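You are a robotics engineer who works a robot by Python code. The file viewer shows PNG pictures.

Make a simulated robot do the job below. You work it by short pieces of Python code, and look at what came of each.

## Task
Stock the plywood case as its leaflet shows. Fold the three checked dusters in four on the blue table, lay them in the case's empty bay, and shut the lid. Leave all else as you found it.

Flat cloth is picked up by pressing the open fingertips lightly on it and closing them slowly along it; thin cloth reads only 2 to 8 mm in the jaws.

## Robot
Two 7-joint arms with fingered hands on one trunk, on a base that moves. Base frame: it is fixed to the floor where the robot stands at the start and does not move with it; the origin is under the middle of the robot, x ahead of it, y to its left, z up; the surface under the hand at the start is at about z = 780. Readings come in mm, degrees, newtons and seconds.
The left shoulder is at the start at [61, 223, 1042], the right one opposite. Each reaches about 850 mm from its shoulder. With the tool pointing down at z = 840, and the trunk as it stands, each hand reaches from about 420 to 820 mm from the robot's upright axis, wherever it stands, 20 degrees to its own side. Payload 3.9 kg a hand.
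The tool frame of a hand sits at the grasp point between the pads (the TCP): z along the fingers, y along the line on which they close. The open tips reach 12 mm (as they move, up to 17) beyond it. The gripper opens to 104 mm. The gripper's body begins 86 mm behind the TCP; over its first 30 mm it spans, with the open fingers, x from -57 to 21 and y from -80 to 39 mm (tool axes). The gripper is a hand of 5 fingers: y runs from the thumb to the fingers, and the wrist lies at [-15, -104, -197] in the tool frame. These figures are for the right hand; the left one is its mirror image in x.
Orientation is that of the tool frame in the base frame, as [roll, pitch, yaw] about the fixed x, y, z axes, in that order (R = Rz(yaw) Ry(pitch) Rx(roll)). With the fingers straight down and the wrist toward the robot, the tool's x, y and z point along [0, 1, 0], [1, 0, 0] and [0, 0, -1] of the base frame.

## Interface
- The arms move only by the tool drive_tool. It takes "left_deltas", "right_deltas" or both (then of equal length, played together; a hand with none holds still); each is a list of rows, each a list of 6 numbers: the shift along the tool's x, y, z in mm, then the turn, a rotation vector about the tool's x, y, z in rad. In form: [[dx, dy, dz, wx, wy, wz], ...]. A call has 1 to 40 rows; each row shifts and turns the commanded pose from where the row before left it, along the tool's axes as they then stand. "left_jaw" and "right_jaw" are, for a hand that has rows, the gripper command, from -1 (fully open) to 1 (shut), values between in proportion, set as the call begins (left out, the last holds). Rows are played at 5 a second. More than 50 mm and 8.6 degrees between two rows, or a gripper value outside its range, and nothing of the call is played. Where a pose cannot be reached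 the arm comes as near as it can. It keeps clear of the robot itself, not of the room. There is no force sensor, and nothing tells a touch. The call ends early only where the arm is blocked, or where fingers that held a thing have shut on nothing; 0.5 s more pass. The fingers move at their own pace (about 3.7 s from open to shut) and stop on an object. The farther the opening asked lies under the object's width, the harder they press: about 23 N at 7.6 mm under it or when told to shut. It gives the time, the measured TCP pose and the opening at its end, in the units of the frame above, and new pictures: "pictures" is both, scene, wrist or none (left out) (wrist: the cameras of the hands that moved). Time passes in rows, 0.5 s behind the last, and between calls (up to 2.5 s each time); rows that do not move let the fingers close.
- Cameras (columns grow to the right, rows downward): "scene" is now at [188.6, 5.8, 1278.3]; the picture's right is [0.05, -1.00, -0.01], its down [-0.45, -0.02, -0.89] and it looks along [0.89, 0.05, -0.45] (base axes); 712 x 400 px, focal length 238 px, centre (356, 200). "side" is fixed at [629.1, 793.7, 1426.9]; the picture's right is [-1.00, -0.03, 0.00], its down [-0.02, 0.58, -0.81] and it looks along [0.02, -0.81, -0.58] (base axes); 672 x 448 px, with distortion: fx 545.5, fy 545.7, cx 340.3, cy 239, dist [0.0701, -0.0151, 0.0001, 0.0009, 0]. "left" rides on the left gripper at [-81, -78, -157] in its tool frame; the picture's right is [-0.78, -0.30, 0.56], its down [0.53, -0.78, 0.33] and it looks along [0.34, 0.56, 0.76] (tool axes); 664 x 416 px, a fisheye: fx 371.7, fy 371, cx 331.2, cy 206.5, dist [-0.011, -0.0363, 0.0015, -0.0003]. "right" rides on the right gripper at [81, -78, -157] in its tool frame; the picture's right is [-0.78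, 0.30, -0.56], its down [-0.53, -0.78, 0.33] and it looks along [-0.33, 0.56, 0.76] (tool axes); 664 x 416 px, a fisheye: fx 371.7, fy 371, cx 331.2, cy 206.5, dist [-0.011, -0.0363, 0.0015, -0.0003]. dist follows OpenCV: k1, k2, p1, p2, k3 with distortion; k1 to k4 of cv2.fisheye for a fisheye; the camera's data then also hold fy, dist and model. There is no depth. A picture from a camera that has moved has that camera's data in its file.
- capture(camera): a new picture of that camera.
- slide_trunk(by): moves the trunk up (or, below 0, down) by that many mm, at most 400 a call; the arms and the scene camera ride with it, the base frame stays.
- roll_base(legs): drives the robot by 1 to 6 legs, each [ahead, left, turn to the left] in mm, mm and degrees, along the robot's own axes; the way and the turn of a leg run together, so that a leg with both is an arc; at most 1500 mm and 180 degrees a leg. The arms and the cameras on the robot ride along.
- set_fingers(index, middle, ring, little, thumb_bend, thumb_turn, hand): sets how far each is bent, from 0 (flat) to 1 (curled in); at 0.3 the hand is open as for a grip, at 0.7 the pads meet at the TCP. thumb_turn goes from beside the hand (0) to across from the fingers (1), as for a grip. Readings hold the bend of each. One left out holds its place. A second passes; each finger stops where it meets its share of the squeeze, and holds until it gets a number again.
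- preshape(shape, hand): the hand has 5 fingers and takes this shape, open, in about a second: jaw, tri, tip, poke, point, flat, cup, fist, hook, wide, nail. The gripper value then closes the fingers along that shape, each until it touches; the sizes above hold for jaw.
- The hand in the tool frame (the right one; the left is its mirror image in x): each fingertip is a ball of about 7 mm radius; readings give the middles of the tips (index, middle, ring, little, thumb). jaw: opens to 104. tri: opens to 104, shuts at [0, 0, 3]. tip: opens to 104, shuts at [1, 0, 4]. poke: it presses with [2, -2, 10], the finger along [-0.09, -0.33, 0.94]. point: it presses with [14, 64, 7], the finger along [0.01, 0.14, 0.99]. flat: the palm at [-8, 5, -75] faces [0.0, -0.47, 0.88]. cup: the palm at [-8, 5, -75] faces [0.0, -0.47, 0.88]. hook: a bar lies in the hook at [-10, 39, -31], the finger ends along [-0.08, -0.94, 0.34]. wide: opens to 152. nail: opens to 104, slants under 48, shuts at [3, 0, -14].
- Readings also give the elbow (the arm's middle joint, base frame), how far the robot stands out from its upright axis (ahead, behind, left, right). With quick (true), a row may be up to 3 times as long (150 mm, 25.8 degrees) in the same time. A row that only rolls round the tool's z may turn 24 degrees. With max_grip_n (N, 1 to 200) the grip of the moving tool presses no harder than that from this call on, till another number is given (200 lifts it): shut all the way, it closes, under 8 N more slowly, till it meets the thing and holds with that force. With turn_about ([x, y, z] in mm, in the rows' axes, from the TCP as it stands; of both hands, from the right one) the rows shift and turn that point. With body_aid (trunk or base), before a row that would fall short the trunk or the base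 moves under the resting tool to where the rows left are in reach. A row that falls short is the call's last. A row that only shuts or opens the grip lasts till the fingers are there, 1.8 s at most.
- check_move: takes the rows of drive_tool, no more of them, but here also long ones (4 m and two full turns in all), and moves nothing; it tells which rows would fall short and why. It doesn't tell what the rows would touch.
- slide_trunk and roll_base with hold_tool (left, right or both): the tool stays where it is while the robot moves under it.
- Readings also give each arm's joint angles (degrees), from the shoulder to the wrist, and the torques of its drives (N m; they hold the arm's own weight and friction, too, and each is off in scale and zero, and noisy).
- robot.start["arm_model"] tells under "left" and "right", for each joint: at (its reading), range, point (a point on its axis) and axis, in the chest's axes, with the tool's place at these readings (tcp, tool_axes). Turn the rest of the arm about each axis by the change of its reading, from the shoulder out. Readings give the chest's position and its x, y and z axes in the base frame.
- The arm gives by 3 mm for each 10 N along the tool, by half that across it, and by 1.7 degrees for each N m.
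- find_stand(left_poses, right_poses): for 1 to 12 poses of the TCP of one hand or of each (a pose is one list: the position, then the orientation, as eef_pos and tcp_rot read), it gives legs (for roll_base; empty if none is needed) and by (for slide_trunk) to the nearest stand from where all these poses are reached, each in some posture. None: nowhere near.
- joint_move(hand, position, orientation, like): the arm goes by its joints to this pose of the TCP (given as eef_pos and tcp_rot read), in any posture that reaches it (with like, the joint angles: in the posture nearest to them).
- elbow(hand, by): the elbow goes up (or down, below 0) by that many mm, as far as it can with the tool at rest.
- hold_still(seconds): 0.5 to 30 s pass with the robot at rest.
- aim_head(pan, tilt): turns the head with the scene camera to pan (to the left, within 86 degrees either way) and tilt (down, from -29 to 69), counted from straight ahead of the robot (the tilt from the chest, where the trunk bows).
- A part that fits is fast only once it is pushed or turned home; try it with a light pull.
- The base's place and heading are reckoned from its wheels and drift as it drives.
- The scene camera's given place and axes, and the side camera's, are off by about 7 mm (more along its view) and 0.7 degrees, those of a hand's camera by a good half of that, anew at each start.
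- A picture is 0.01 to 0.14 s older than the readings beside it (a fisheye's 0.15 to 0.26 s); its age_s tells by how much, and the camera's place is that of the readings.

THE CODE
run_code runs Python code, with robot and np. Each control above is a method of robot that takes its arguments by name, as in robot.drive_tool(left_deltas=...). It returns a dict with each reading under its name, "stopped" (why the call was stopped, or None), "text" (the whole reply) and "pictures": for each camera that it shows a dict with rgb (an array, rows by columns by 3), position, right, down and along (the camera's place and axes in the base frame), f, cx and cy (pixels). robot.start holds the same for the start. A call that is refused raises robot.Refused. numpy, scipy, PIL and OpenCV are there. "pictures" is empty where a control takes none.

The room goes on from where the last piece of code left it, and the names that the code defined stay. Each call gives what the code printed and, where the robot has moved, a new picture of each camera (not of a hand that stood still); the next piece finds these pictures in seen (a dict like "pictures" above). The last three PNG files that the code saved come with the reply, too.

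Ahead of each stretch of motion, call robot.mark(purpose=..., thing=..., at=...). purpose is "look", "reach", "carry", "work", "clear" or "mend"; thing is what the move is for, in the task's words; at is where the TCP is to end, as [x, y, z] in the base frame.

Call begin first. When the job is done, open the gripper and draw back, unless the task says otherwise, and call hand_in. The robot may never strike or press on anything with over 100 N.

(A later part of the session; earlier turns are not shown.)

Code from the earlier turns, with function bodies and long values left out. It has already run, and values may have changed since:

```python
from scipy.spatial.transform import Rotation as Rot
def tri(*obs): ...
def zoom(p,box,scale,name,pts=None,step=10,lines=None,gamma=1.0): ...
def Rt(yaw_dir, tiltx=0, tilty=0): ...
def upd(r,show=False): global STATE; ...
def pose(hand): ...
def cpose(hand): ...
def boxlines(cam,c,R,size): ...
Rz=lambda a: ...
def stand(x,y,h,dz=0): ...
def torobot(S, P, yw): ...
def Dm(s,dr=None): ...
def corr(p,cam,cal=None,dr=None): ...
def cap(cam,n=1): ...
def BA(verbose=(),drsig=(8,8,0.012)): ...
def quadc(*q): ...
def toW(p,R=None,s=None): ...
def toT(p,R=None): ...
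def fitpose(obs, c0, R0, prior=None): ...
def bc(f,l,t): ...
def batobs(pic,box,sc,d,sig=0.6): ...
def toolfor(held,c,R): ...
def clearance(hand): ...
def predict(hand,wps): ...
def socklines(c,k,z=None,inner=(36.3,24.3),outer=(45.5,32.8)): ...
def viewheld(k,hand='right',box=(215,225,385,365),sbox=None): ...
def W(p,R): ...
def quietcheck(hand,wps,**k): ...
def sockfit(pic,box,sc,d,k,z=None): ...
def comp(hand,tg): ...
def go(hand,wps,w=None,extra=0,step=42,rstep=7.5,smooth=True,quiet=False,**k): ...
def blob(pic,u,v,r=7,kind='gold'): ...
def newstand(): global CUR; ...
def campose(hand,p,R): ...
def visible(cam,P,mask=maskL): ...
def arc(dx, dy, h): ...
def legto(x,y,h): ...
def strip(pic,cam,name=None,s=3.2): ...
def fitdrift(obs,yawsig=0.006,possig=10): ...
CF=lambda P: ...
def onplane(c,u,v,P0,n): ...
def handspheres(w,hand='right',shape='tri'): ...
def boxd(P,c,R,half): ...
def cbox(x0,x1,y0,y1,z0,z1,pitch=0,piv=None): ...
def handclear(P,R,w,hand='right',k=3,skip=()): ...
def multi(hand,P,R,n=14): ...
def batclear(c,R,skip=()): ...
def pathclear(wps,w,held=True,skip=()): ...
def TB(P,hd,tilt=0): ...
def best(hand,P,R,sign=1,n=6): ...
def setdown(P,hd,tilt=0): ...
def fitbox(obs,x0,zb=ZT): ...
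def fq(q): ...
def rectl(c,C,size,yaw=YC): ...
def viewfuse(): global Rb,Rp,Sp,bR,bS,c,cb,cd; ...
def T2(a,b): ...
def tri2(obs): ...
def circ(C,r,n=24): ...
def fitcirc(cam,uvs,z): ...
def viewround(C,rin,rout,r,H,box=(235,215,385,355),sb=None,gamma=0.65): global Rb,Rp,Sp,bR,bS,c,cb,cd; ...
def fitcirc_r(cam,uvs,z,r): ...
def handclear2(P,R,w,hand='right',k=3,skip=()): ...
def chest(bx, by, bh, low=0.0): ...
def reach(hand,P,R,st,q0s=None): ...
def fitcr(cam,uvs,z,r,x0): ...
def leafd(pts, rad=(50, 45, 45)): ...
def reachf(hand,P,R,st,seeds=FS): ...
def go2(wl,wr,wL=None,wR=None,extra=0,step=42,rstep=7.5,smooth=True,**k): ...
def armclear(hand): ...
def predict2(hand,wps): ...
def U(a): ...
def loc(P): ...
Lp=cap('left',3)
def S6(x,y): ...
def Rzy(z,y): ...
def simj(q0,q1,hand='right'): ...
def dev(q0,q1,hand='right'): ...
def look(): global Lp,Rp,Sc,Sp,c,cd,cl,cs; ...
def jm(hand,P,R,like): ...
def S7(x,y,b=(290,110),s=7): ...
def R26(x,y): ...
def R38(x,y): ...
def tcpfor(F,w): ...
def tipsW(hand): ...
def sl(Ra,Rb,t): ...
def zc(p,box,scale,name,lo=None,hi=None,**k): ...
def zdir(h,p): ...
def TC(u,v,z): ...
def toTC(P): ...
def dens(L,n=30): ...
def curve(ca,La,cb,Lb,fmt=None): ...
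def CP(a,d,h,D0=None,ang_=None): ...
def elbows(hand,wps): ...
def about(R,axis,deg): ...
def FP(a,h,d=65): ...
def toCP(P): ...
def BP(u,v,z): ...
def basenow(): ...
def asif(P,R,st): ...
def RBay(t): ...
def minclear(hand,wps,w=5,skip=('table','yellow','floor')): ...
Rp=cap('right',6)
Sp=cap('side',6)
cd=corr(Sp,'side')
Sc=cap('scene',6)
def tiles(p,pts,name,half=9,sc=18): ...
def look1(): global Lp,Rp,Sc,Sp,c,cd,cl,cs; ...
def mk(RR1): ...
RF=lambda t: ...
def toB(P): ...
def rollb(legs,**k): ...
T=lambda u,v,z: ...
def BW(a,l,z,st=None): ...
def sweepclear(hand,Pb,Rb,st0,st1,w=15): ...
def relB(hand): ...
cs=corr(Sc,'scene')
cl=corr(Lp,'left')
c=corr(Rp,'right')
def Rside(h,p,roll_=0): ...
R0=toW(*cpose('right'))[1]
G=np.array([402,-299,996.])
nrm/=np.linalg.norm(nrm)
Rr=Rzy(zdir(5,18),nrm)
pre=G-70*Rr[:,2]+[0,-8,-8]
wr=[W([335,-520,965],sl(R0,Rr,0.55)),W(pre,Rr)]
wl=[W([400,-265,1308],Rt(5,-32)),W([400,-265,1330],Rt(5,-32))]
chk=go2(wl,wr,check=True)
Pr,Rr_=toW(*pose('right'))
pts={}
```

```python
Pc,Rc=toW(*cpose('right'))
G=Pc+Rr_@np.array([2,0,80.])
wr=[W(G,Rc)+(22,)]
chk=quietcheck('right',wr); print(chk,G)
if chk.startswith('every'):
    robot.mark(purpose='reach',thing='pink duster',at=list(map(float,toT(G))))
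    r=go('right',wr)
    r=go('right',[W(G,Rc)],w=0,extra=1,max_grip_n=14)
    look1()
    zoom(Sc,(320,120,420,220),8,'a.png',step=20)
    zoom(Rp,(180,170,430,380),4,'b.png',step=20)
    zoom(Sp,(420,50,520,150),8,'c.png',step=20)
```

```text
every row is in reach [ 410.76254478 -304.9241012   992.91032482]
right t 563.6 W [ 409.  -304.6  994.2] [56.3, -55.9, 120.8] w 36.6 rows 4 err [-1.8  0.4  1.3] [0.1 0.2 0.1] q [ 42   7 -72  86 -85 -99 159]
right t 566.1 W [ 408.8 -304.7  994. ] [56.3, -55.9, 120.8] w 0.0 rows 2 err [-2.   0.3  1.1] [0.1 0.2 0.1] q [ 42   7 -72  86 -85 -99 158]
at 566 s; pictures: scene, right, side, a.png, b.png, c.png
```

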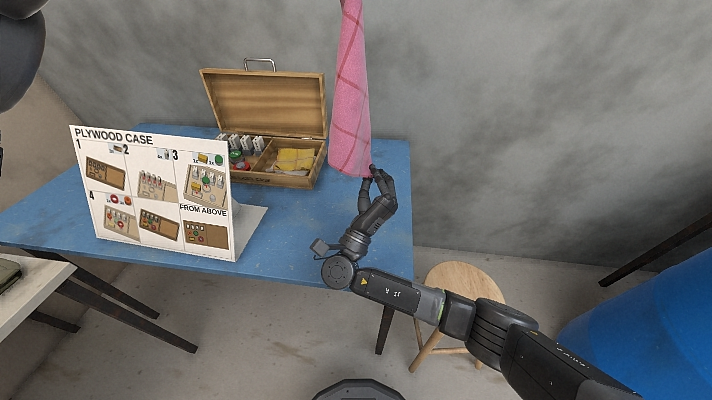

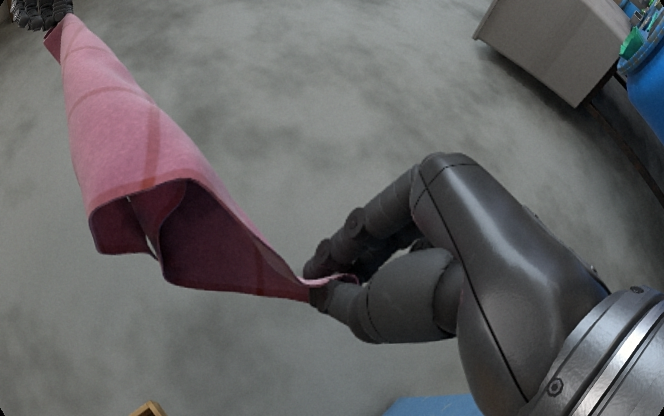

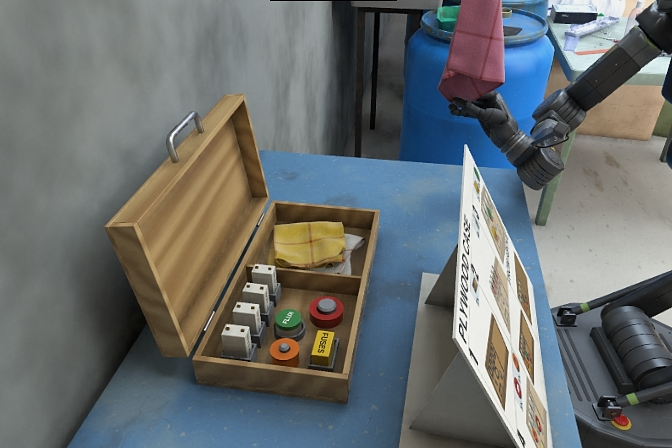

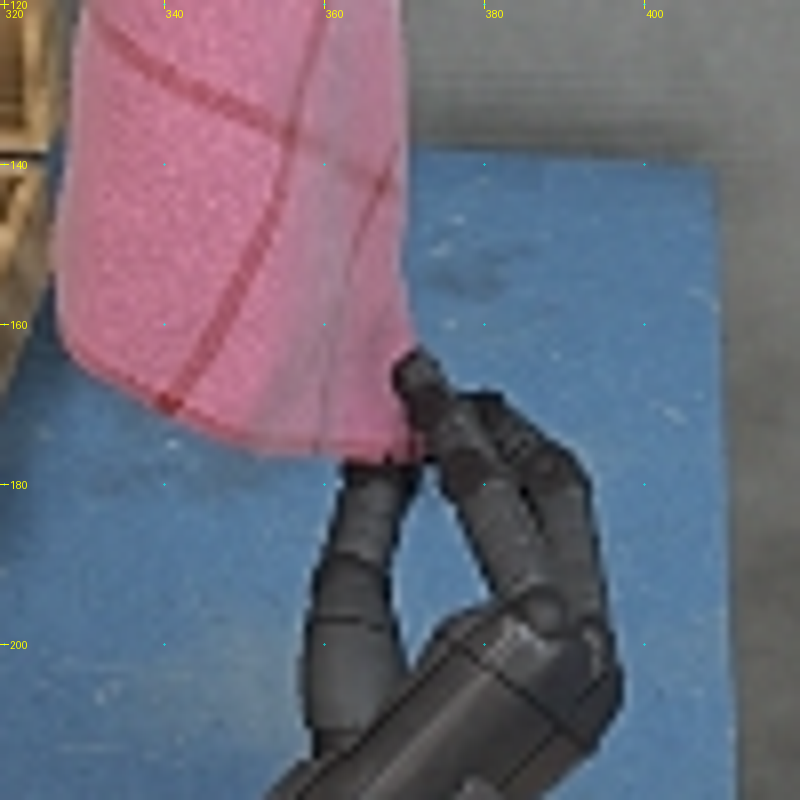

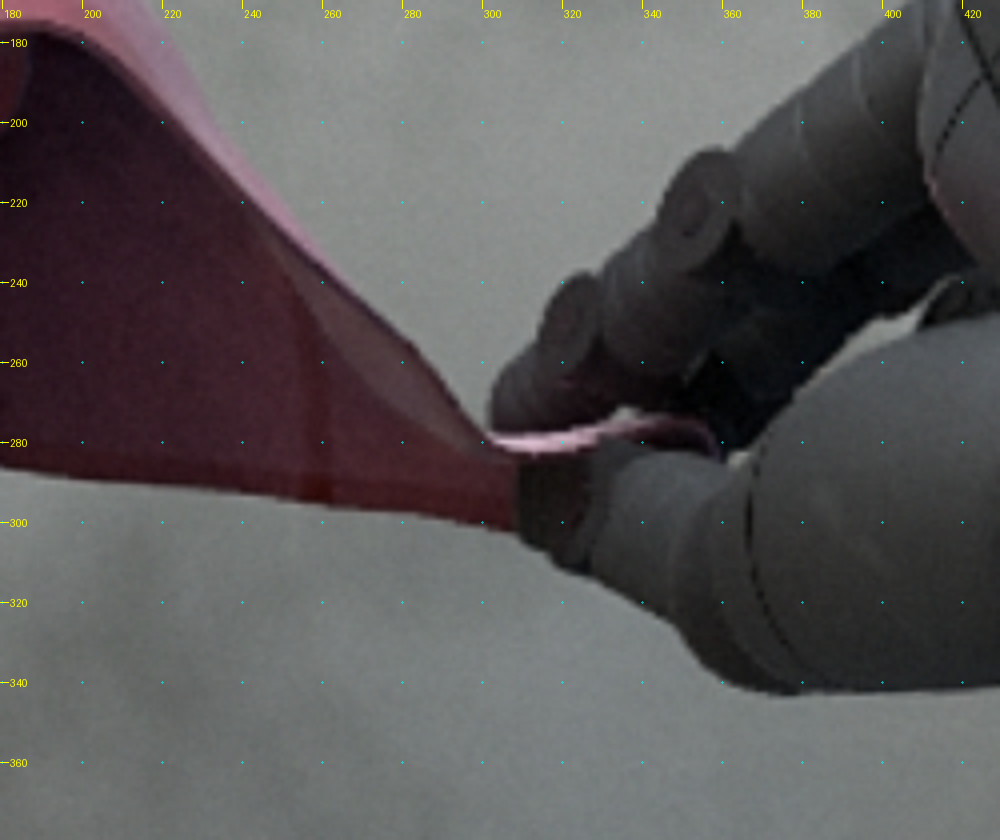

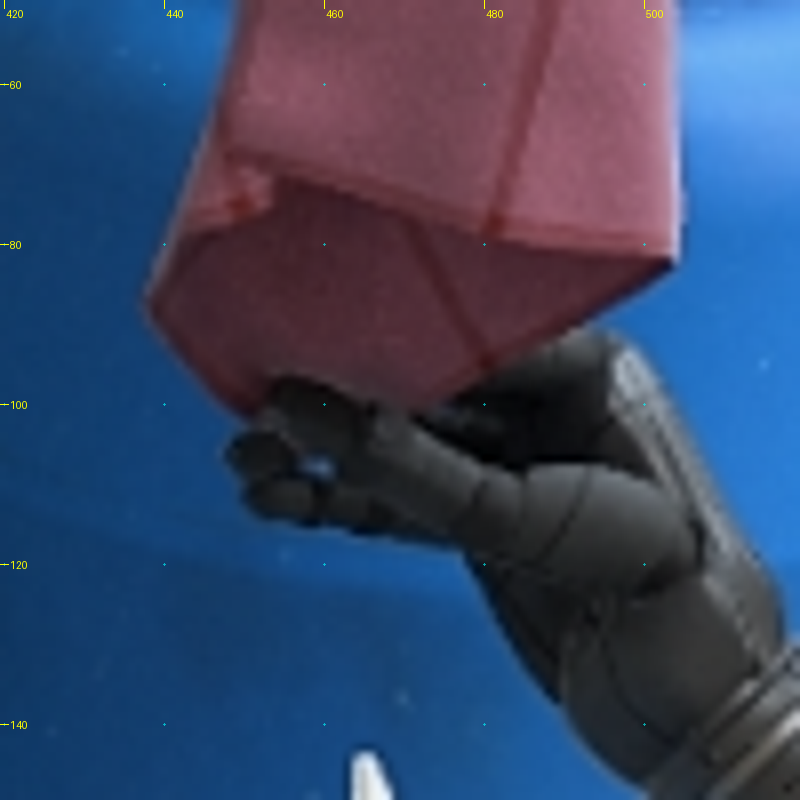

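```python
RS=Rzy(zdir(-70,-12),U(20))
R0=toW(*cpose('right'))[1]; RL0=toW(*cpose('left'))[1]
for RH in [Rt(25,-20,-25),Rt(15,-25,-20),Rt(30,-30,-15)]:
    wr=[W([395,-372,1060],sl(R0,RH,0.5)),W([355,-365,1175],RH)]
    wl=[W([392,-150,1225],sl(RL0,RS,0.3)),W([350,-115,1040],sl(RL0,RS,0.75))]
    print(go2(wl,wr,check=True)[:200],minclear('left',wl,10)[:2],np.degrees(Rot.from_matrix(R0.T@RH).magnitude()).round())
    predict2('right',wr); predict2('left',wl)
    print((RH@np.array([0.95,0,0.3])).round(2),(RH@np.array([81,-78,-157])).round())
```

```text
every row is in reach [('leaf', 93.0), ('front', 278.7)] 122.0
right ok True arm-leaf 274 margin 8 hand ('leaf', 271.6) q [104.  34. -61. 120.  55. -97.  37.]
left ok True arm-leaf 178 margin 9 hand ('leaf', 93.0) q [ 61.  72. -58. 135.  29. -41. 121.]
[-0.22  0.72 -0.66] [-168.   59.   75.]
every row is in reach [('leaf', 93.0), ('front', 278.7)] 114.0
right ok True arm-leaf 274 margin 8 hand ('leaf', 271.4) q [  97.   29.  -55.  122.   45. -106.   43.]
left ok True arm-leaf 178 margin 9 hand ('leaf', 93.0) q [ 61.  72. -58. 135.  29. -41. 121.]
[-0.08  0.81 -0.58] [-162.   74.   75.]
every row is in reach [('leaf', 93.0), ('front', 278.7)] 111.0
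right ok True arm-leaf 278 margin 7 hand ('front', 273.5) q [108.  48. -70. 125.  59. -71.  44.]
left ok True arm-leaf 178 margin 9 hand ('leaf', 93.0) q [ 61.  72. -58. 135.  29. -41. 121.]
[-0.3   0.81 -0.5 ] [-178.   16.   73.]
at 567 s; pictures: scene, side
```

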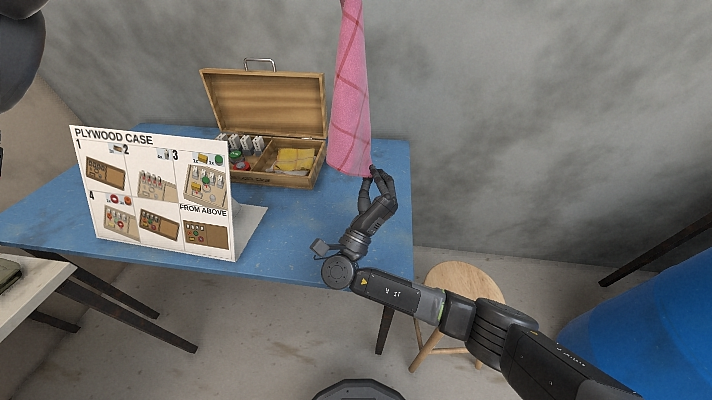

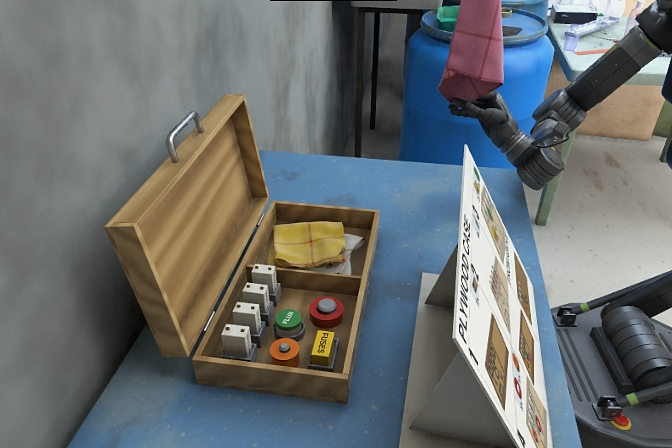

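```python
RH=Rt(22,-18,-25)
wr=[W([400,-372,1060],sl(R0,RH,0.5)),W([380,-365,1180],RH)]
wl=[W([398,-150,1220],sl(RL0,RS,0.3)),W([385,-170,985],sl(RL0,RS,0.8))]
chk=go2(wl,wr,check=True); print(chk[:200],minclear('left',wl,25)[:2])
if chk.startswith('every'):
    robot.mark(purpose='carry',thing='pink duster',at=list(map(float,wr[-1][0])))
    r=go2(wl,wr)
    look1()
    zoom(Sc,(200,20,520,300),3.5,'a.png',step=20)
    robot.mark(purpose='clear',thing='pink duster',at=list(map(float,wl[-1][0])))
    r=go('left',[W([385,-160,982],sl(RL0,RS,0.9))],w=26,extra=3)
    look1()
    zoom(Sc,(200,20,520,300),3.5,'b.png',step=20)
```

```text
every row is in reach [('leaf', 85.4), ('front', 212.3)]
left t 571.8 W [ 385.7 -169.7  985.3] w 0.0 rows 17 err [0.8 0.3 0.3] [ 0.1  0.3 -0.1] q [ 56  58 -62 127  14 -42 128]
right t 571.8 W [ 378.8 -365.7 1180.6] w 0.0 rows 17 err [-1.2 -0.6  0.6] [-0.1  0.1 -0.2] q [ 103   30  -60  113   53 -100   34]
left t 573.3 W [ 385.1 -159.6  982.4] [169.8, 70.4, 97.6] w 22.4 rows 5 err [0.2 0.4 0.4] [ 0.2  0.2 -0.2] q [ 50  60 -59 125  12 -33 134]
at 574 s; pictures: scene, right, left, side, a.png, b.png
```

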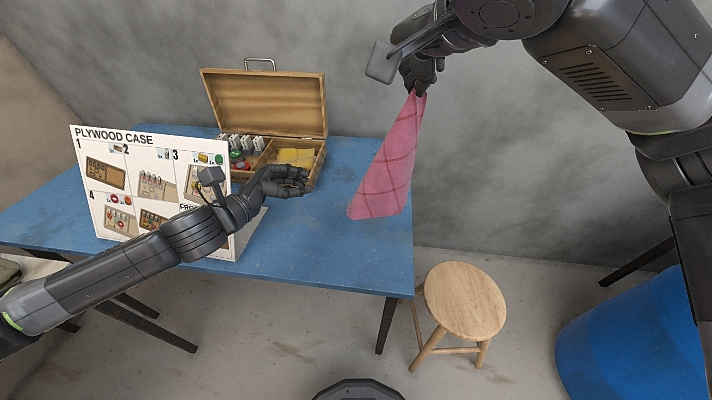

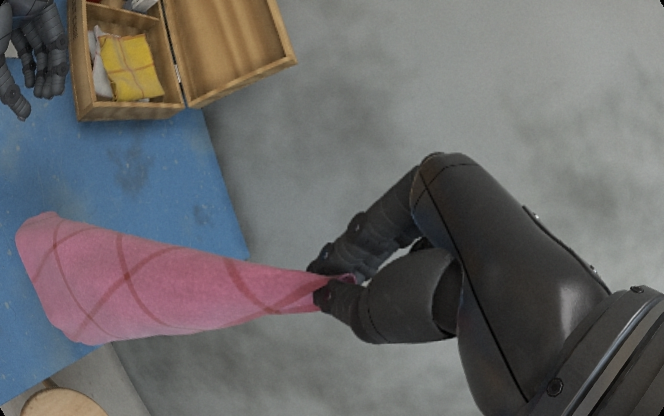

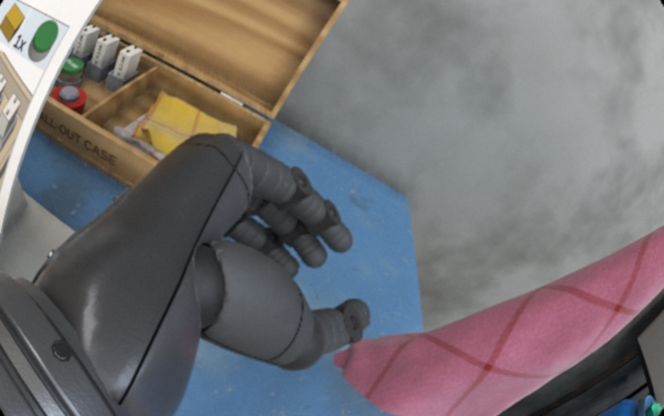

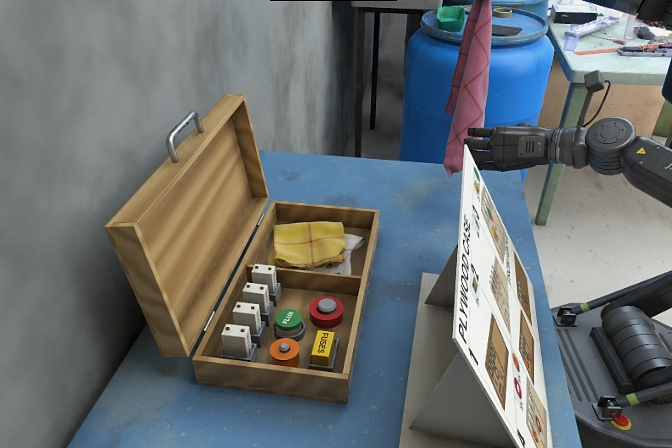

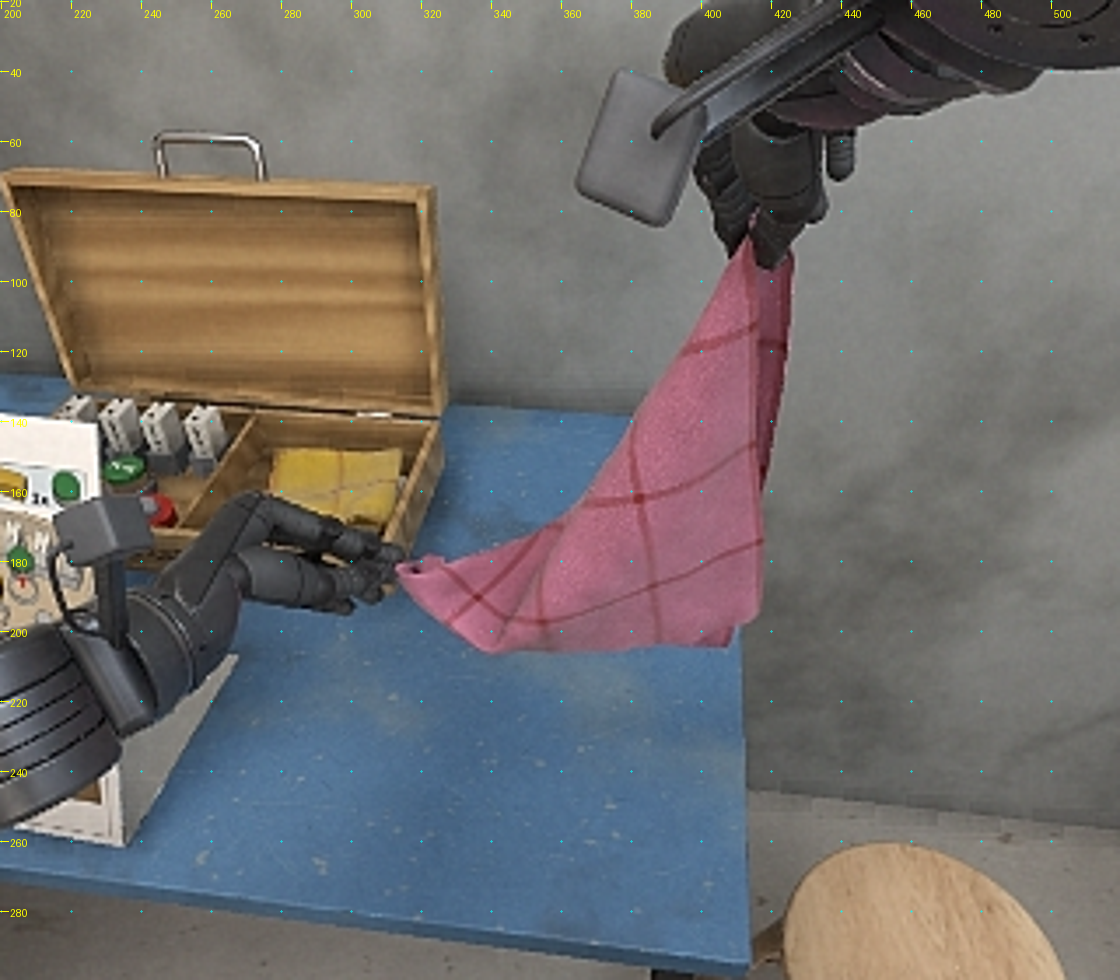

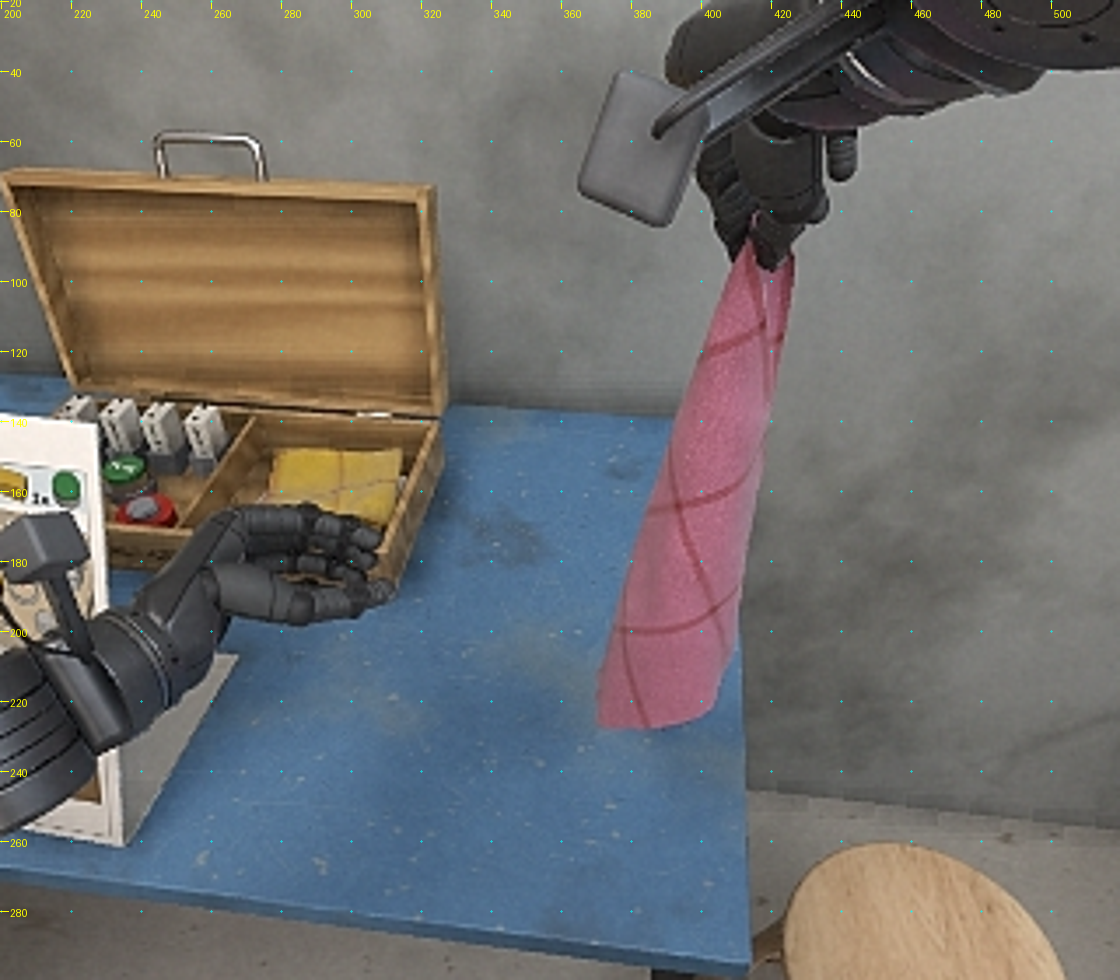

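```python
r=upd(robot.hold_still(seconds=1.0))
look1()
zc(Sc,(350,70,460,245),5.5,'a.png',step=20)
zc(Rp,(0,170,380,400),3,'b.png',step=20)
zc(Sp,(420,0,530,190),5,'c.png',step=20)
```

```text
at 577 s; pictures: scene, side, a.png, b.png, c.png
```

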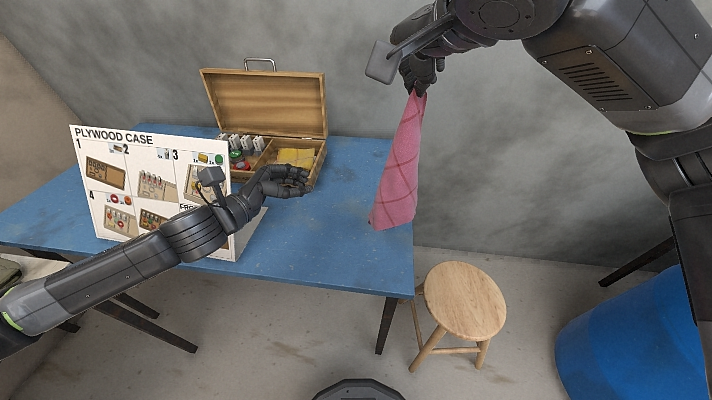

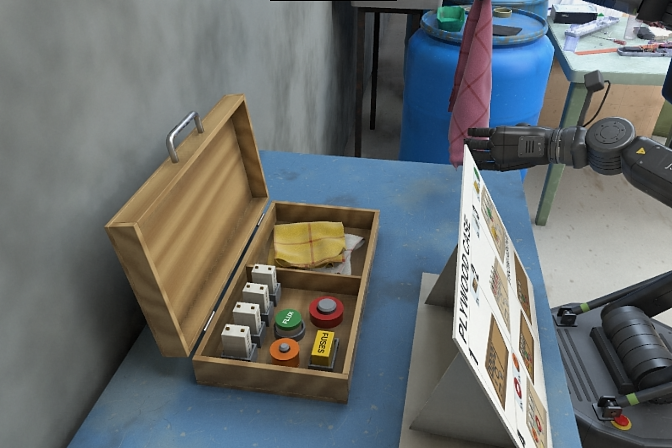

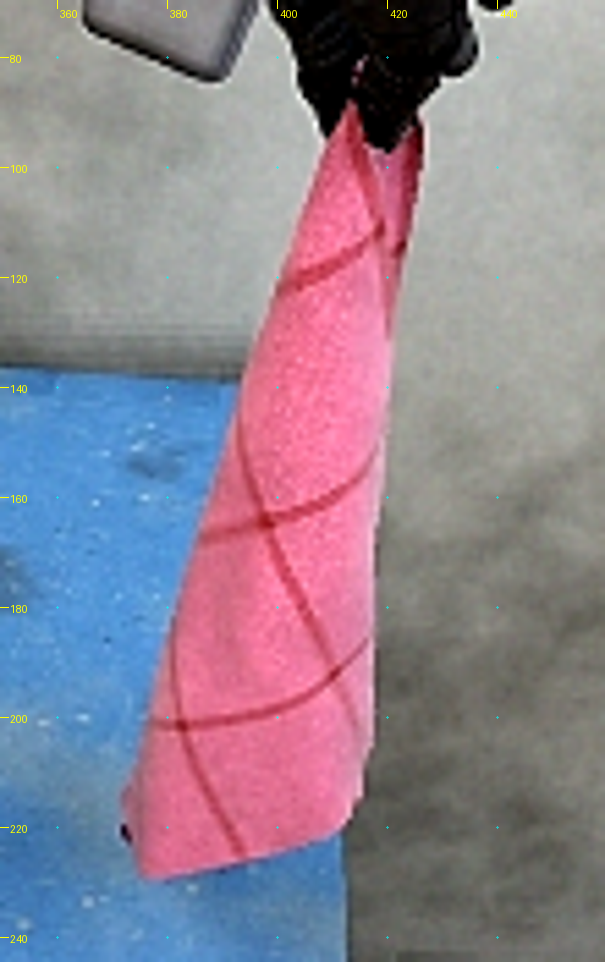

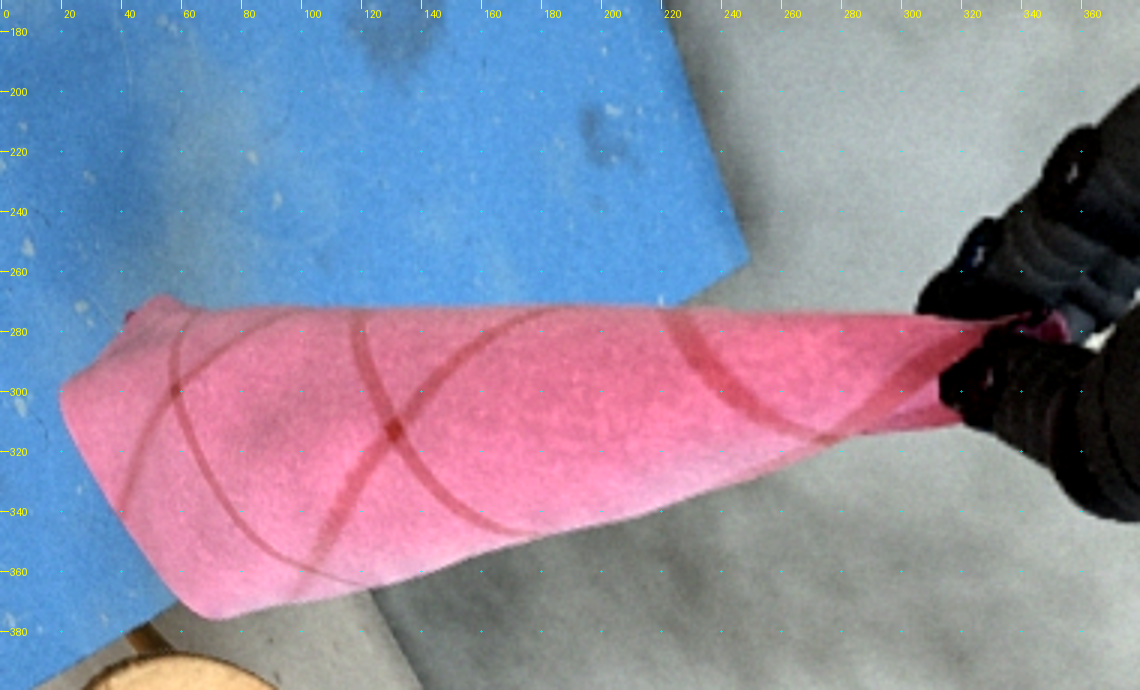

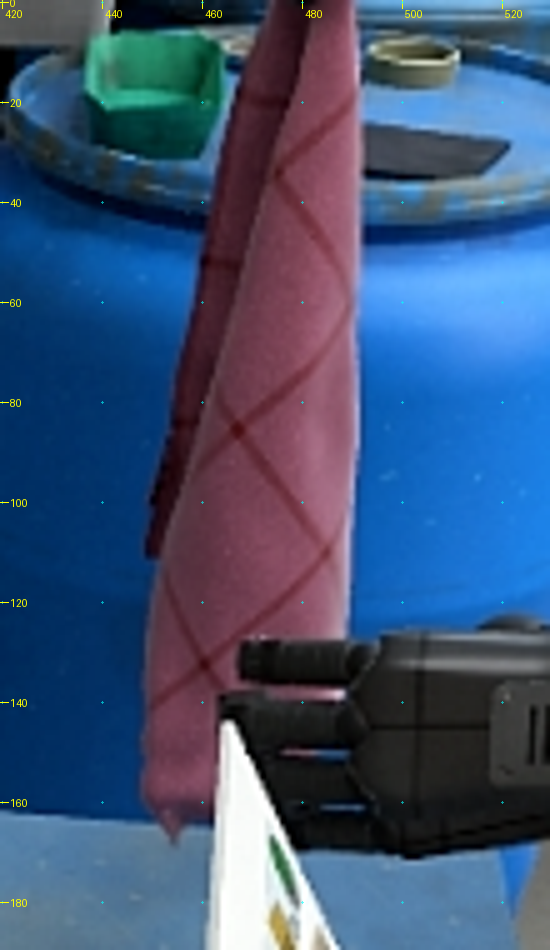

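```python
for hh in (85,97,110):
    wr=[W([370,-360,1182],Rt(hh,-18,-25))]
    print(hh,quietcheck('right',wr)[:120]); predict2('right',wr)
```

```text
85 every row is in reach
right ok True arm-leaf 464 margin 21 hand ('leaf', 370.9) q [ 89.  39. -43.  97. 101. -76. -38.]
97 every row is in reach
right ok True arm-leaf 465 margin 21 hand ('leaf', 371.0) q [ 89.  36. -41.  89. 110. -82. -52.]
110 every row is in reach
right ok True arm-leaf 464 margin 21 hand ('leaf', 371.1) q [ 90.  31. -40.  79. 117. -91. -65.]
at 580 s; pictures: scene, side
```

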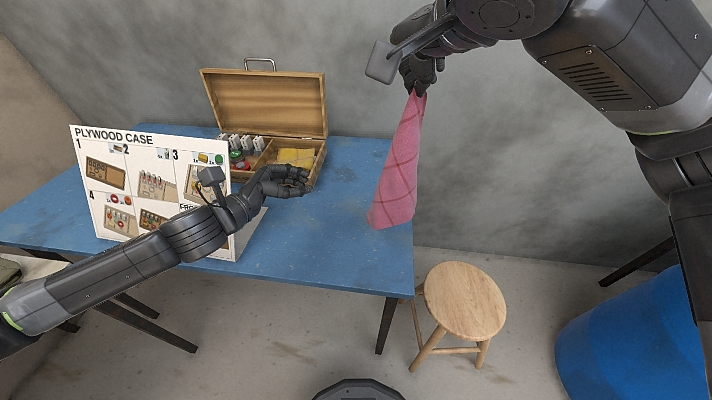

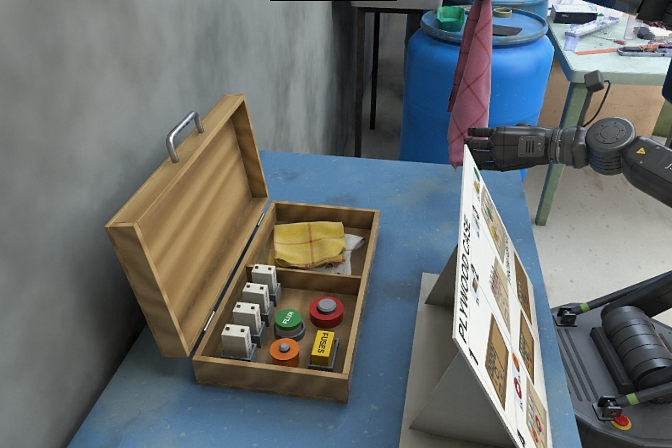

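```python
RH2=Rt(107,-18,-25)
robot.mark(purpose='carry',thing='pink duster',at=list(map(float,toT([380,-365,1180]))))
r=go('right',[W([380,-365,1180],RH2)],extra=1)
look1()
zc(Sc,(350,70,460,245),5.5,'a.png',step=20)
zc(Lp,(300,150,664,416),3,'b.png',step=20)
zc(Sp,(420,0,530,190),5,'c.png',step=20)
```

```text
right t 583.1 W [ 377.7 -366.2 1181.3] [161.8, 25.2, -166.2] w 0.0 rows 13 err [-2.3 -1.   1.3] [-0.3 -0.1 -0.2] q [ 90  32 -40  80 116 -89 -63]
at 583 s; pictures: scene, right, side, a.png, b.png, c.png
```

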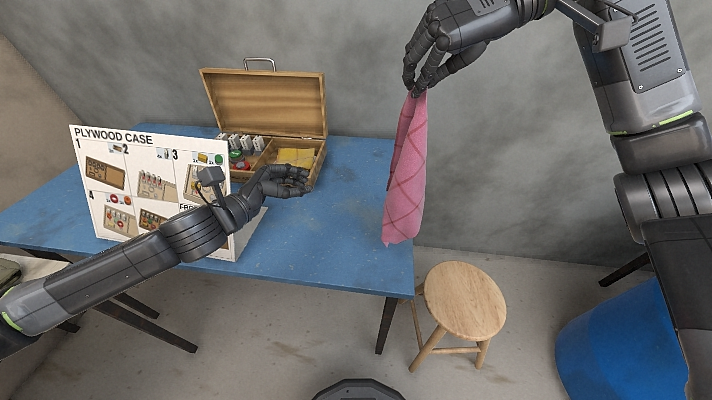

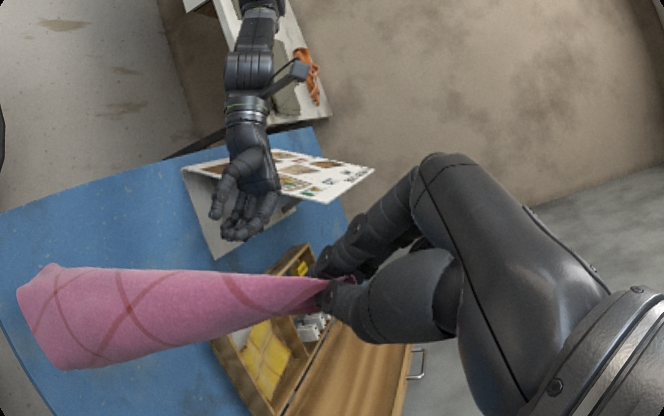

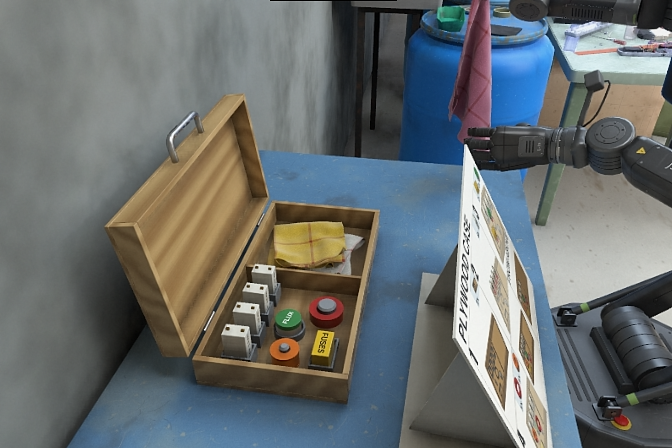

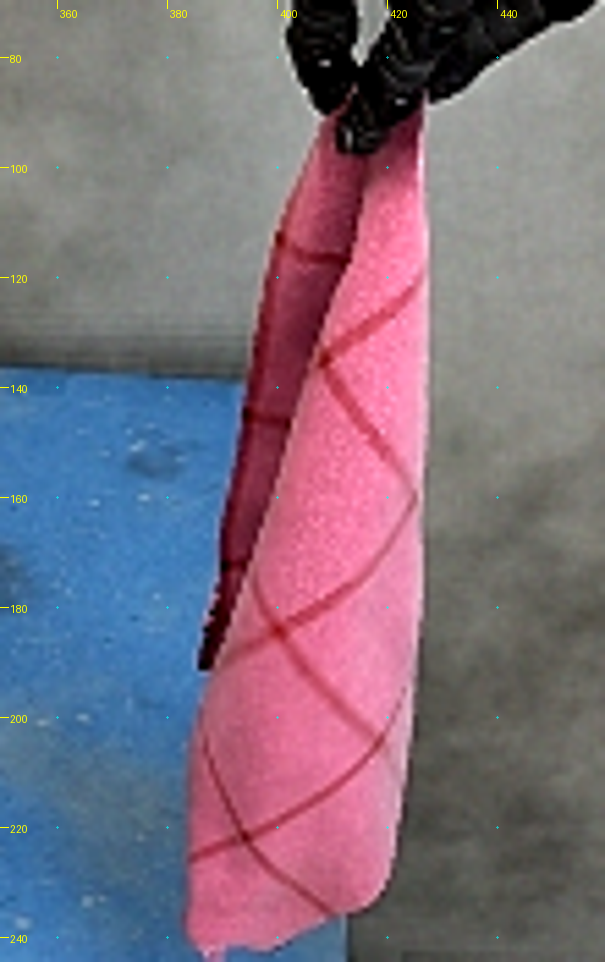

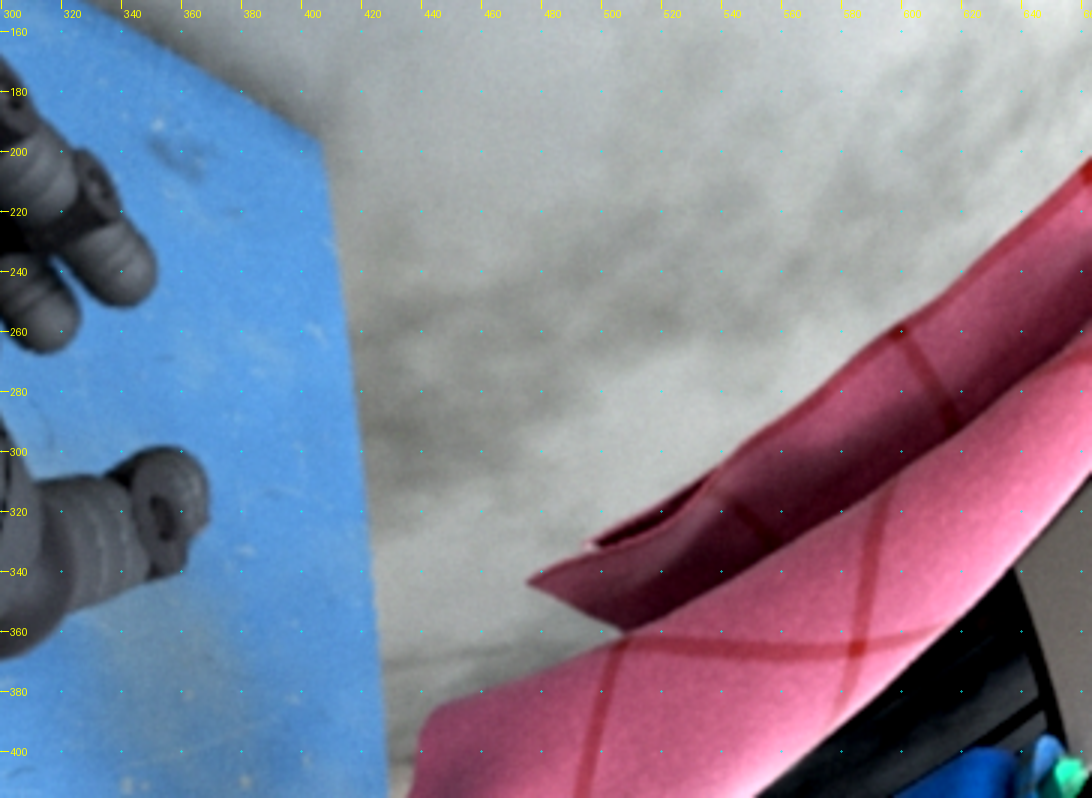

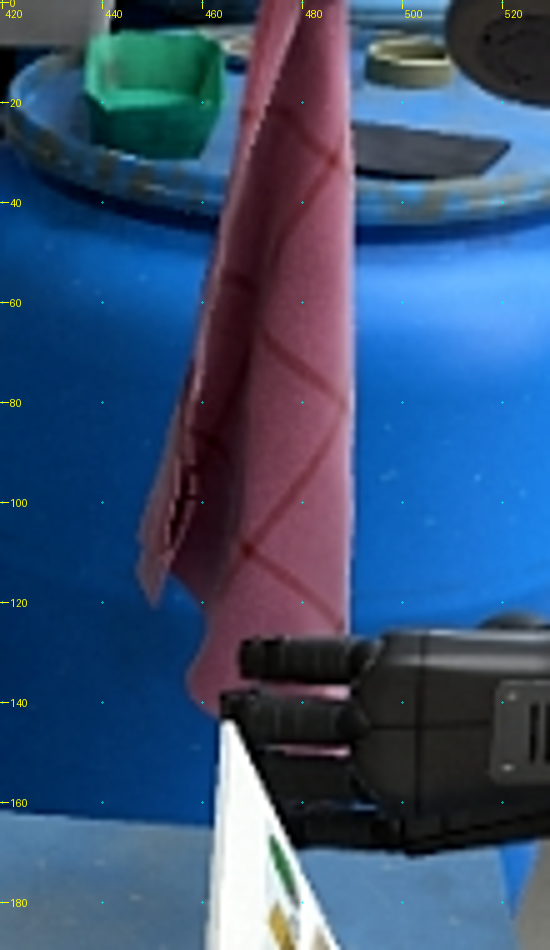

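```python
look1()
zc(Sc,(375,150,410,205),16,'a.png',step=10,gamma=0.6)
zc(Lp,(460,270,580,380),9,'b.png',step=10,gamma=0.6)
zc(Sp,(438,70,475,130),16,'c.png',step=10,gamma=0.6)
```

```text
at 586 s; pictures: a.png, b.png, c.png
```

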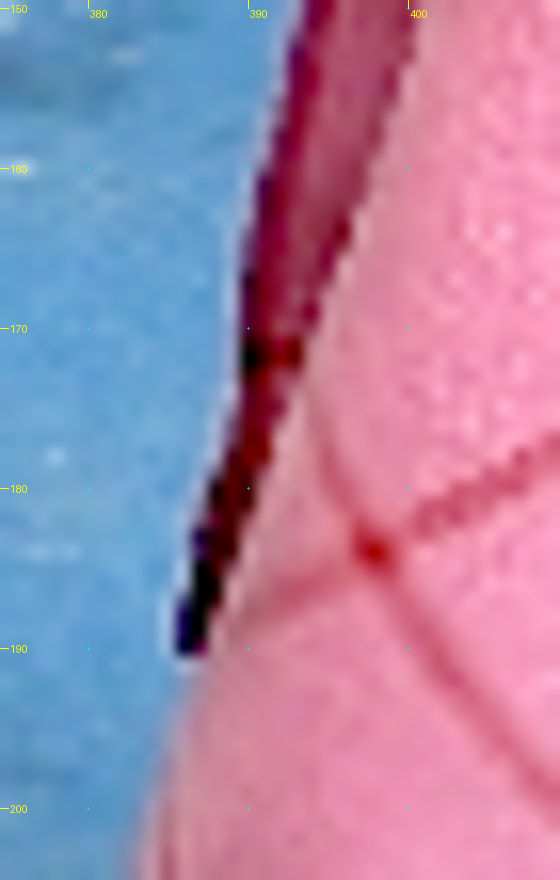

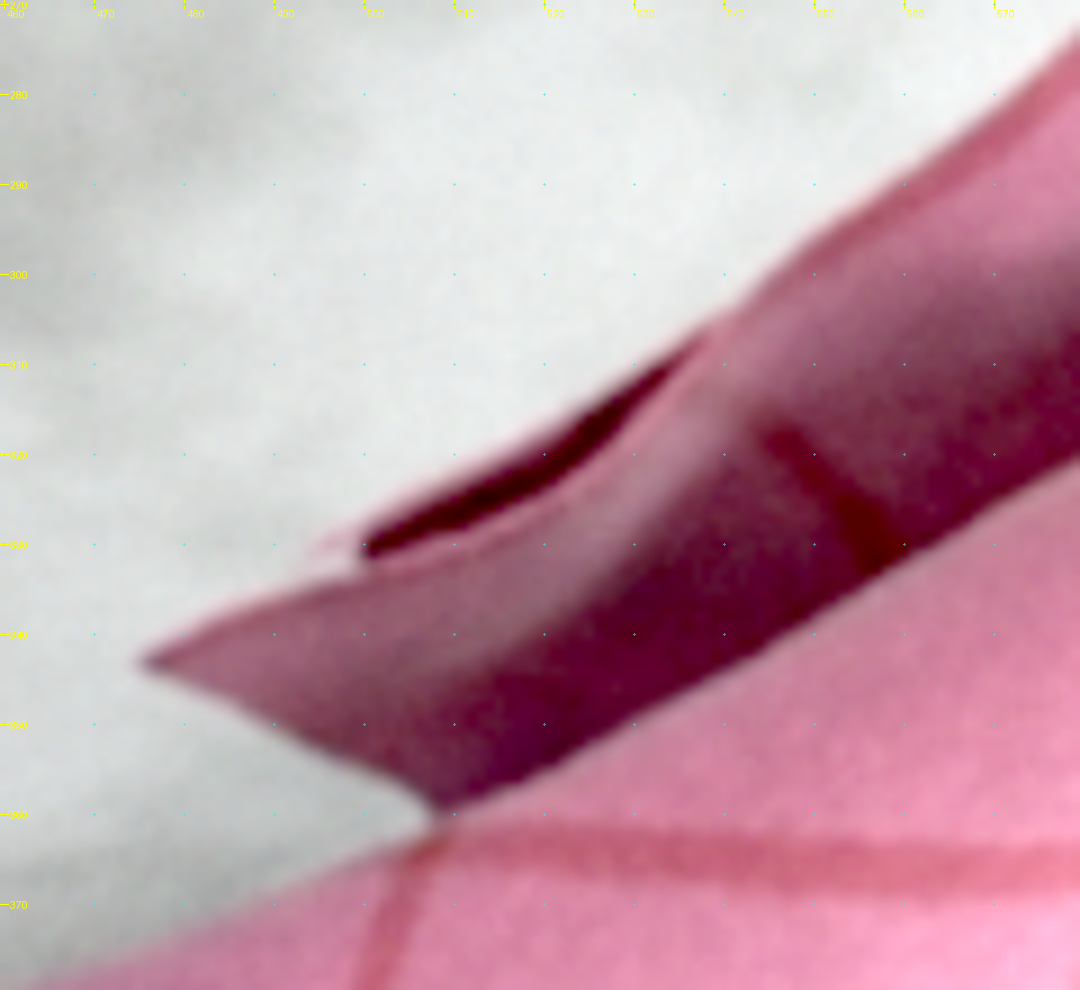

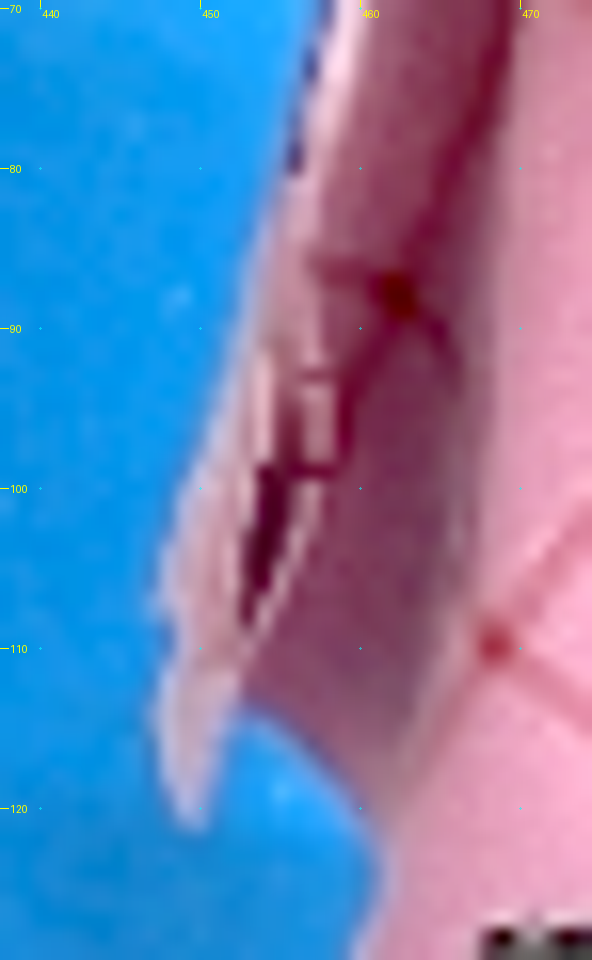

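```python
for n,obs in [('b corner',[(cs,386.3,190.3),(cd,449.5,121.5),(cl,475,343)]),('b corner sl',[(cs,386.3,190.3),(cl,475,343)]),('a corner?',[(cd,452,112),(cl,494,331)]),('a corner2?',[(cd,447,107),(cl,494,331)]),('b line3',[(cs,390,171.7),(cd,457,86),(cl,541,313)]),('b line2',[(cs,394.5,145),(cd,464,55),(cl,600,259)]),('bottom notch',[(cd,453,114),(cl,509,359)]),('cross',[(cd,468.3,109.7),(cl,507,363)])]:
    X,e=tri(*obs); print(n,X,e)
zc(Lp,(430,180,664,416),4.5,'b.png',step=20,gamma=0.7)
```

```text
b corner [ 413.7 -343.2  926.9] [[0.1, 0.4], [0.1, -0.1], [0.0, -1.1]]
b corner sl [ 413.1 -342.9  927.5] [[-0.0, 0.4], [0.4, -0.9]]
a corner? [ 411.7 -342.   949.6] [[-0.0, -0.2], [-0.4, 0.3]]
a corner2? [ 419.5 -356.9  948.2] [[0.4, 2.7], [5.3, -3.5]]
b line3 [ 403.7 -346.9  998.7] [[1.2, -1.5], [1.5, 2.9], [1.6, -3.4]]
b line2 [ 403.6 -346.4 1065.1] [[-0.3, -0.9], [-0.8, 2.1], [4.0, 0.7]]
bottom notch [ 400.  -391.4  926.6] [[-0.1, -1.2], [-2.2, 1.4]]
cross [ 377.3 -341.7  954.2] [[0.0, 0.3], [0.6, -0.4]]
at 586 s; pictures: b.png
```

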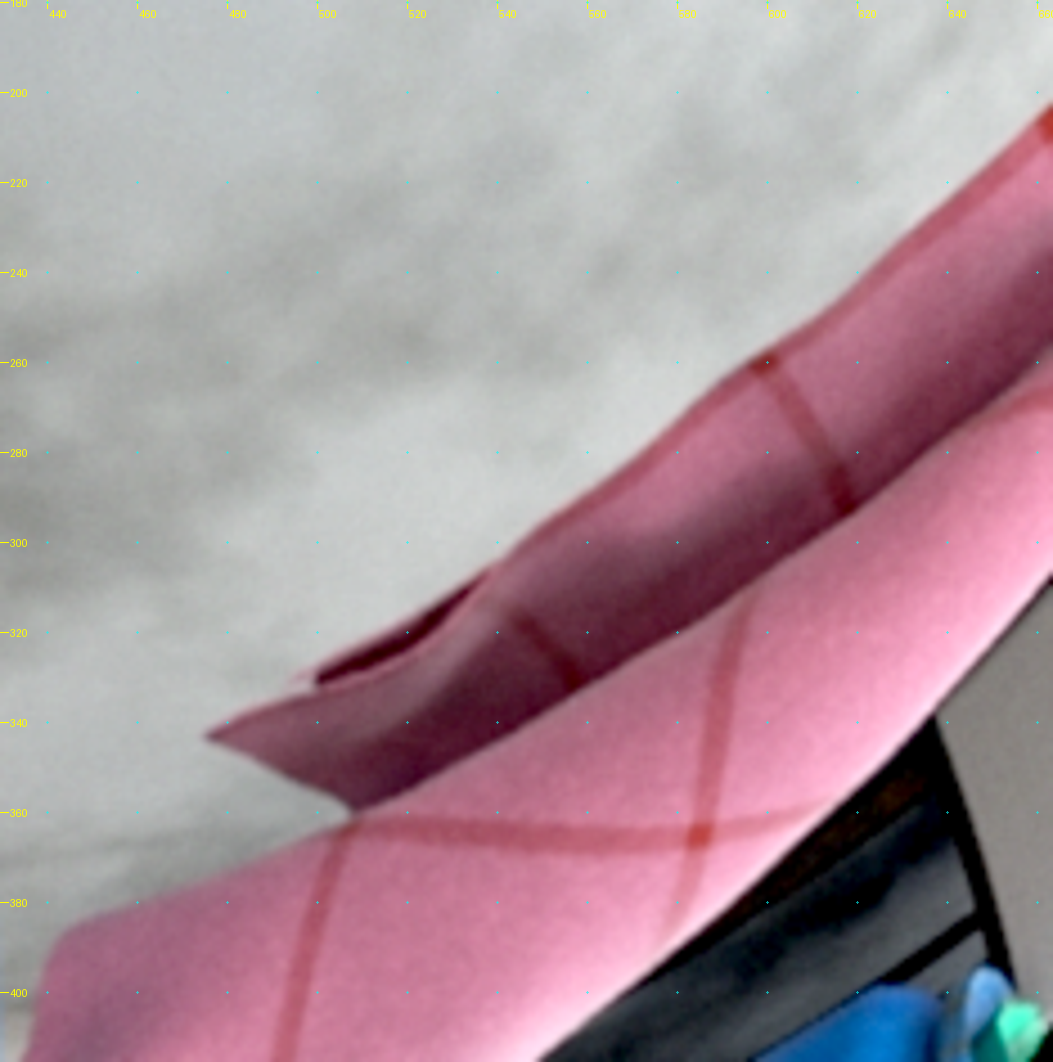

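```python
for RH3 in (Rt(100,20,-25),Rt(90,20,-25)):
    wr=[W([380,-365,1180],RH3)]
    print(quietcheck('right',wr)[:160]); predict2('right',wr)
```

```text
every row is in reach
right ok True arm-leaf 467 margin 17 hand ('leaf', 360.1) q [107.  27. -59.  87.  91. -98. -40.]
every row is in reach
right ok True arm-leaf 460 margin 17 hand ('leaf', 357.8) q [109.  26. -62.  88.  88. -98. -30.]
at 589 s; pictures: scene, side
```

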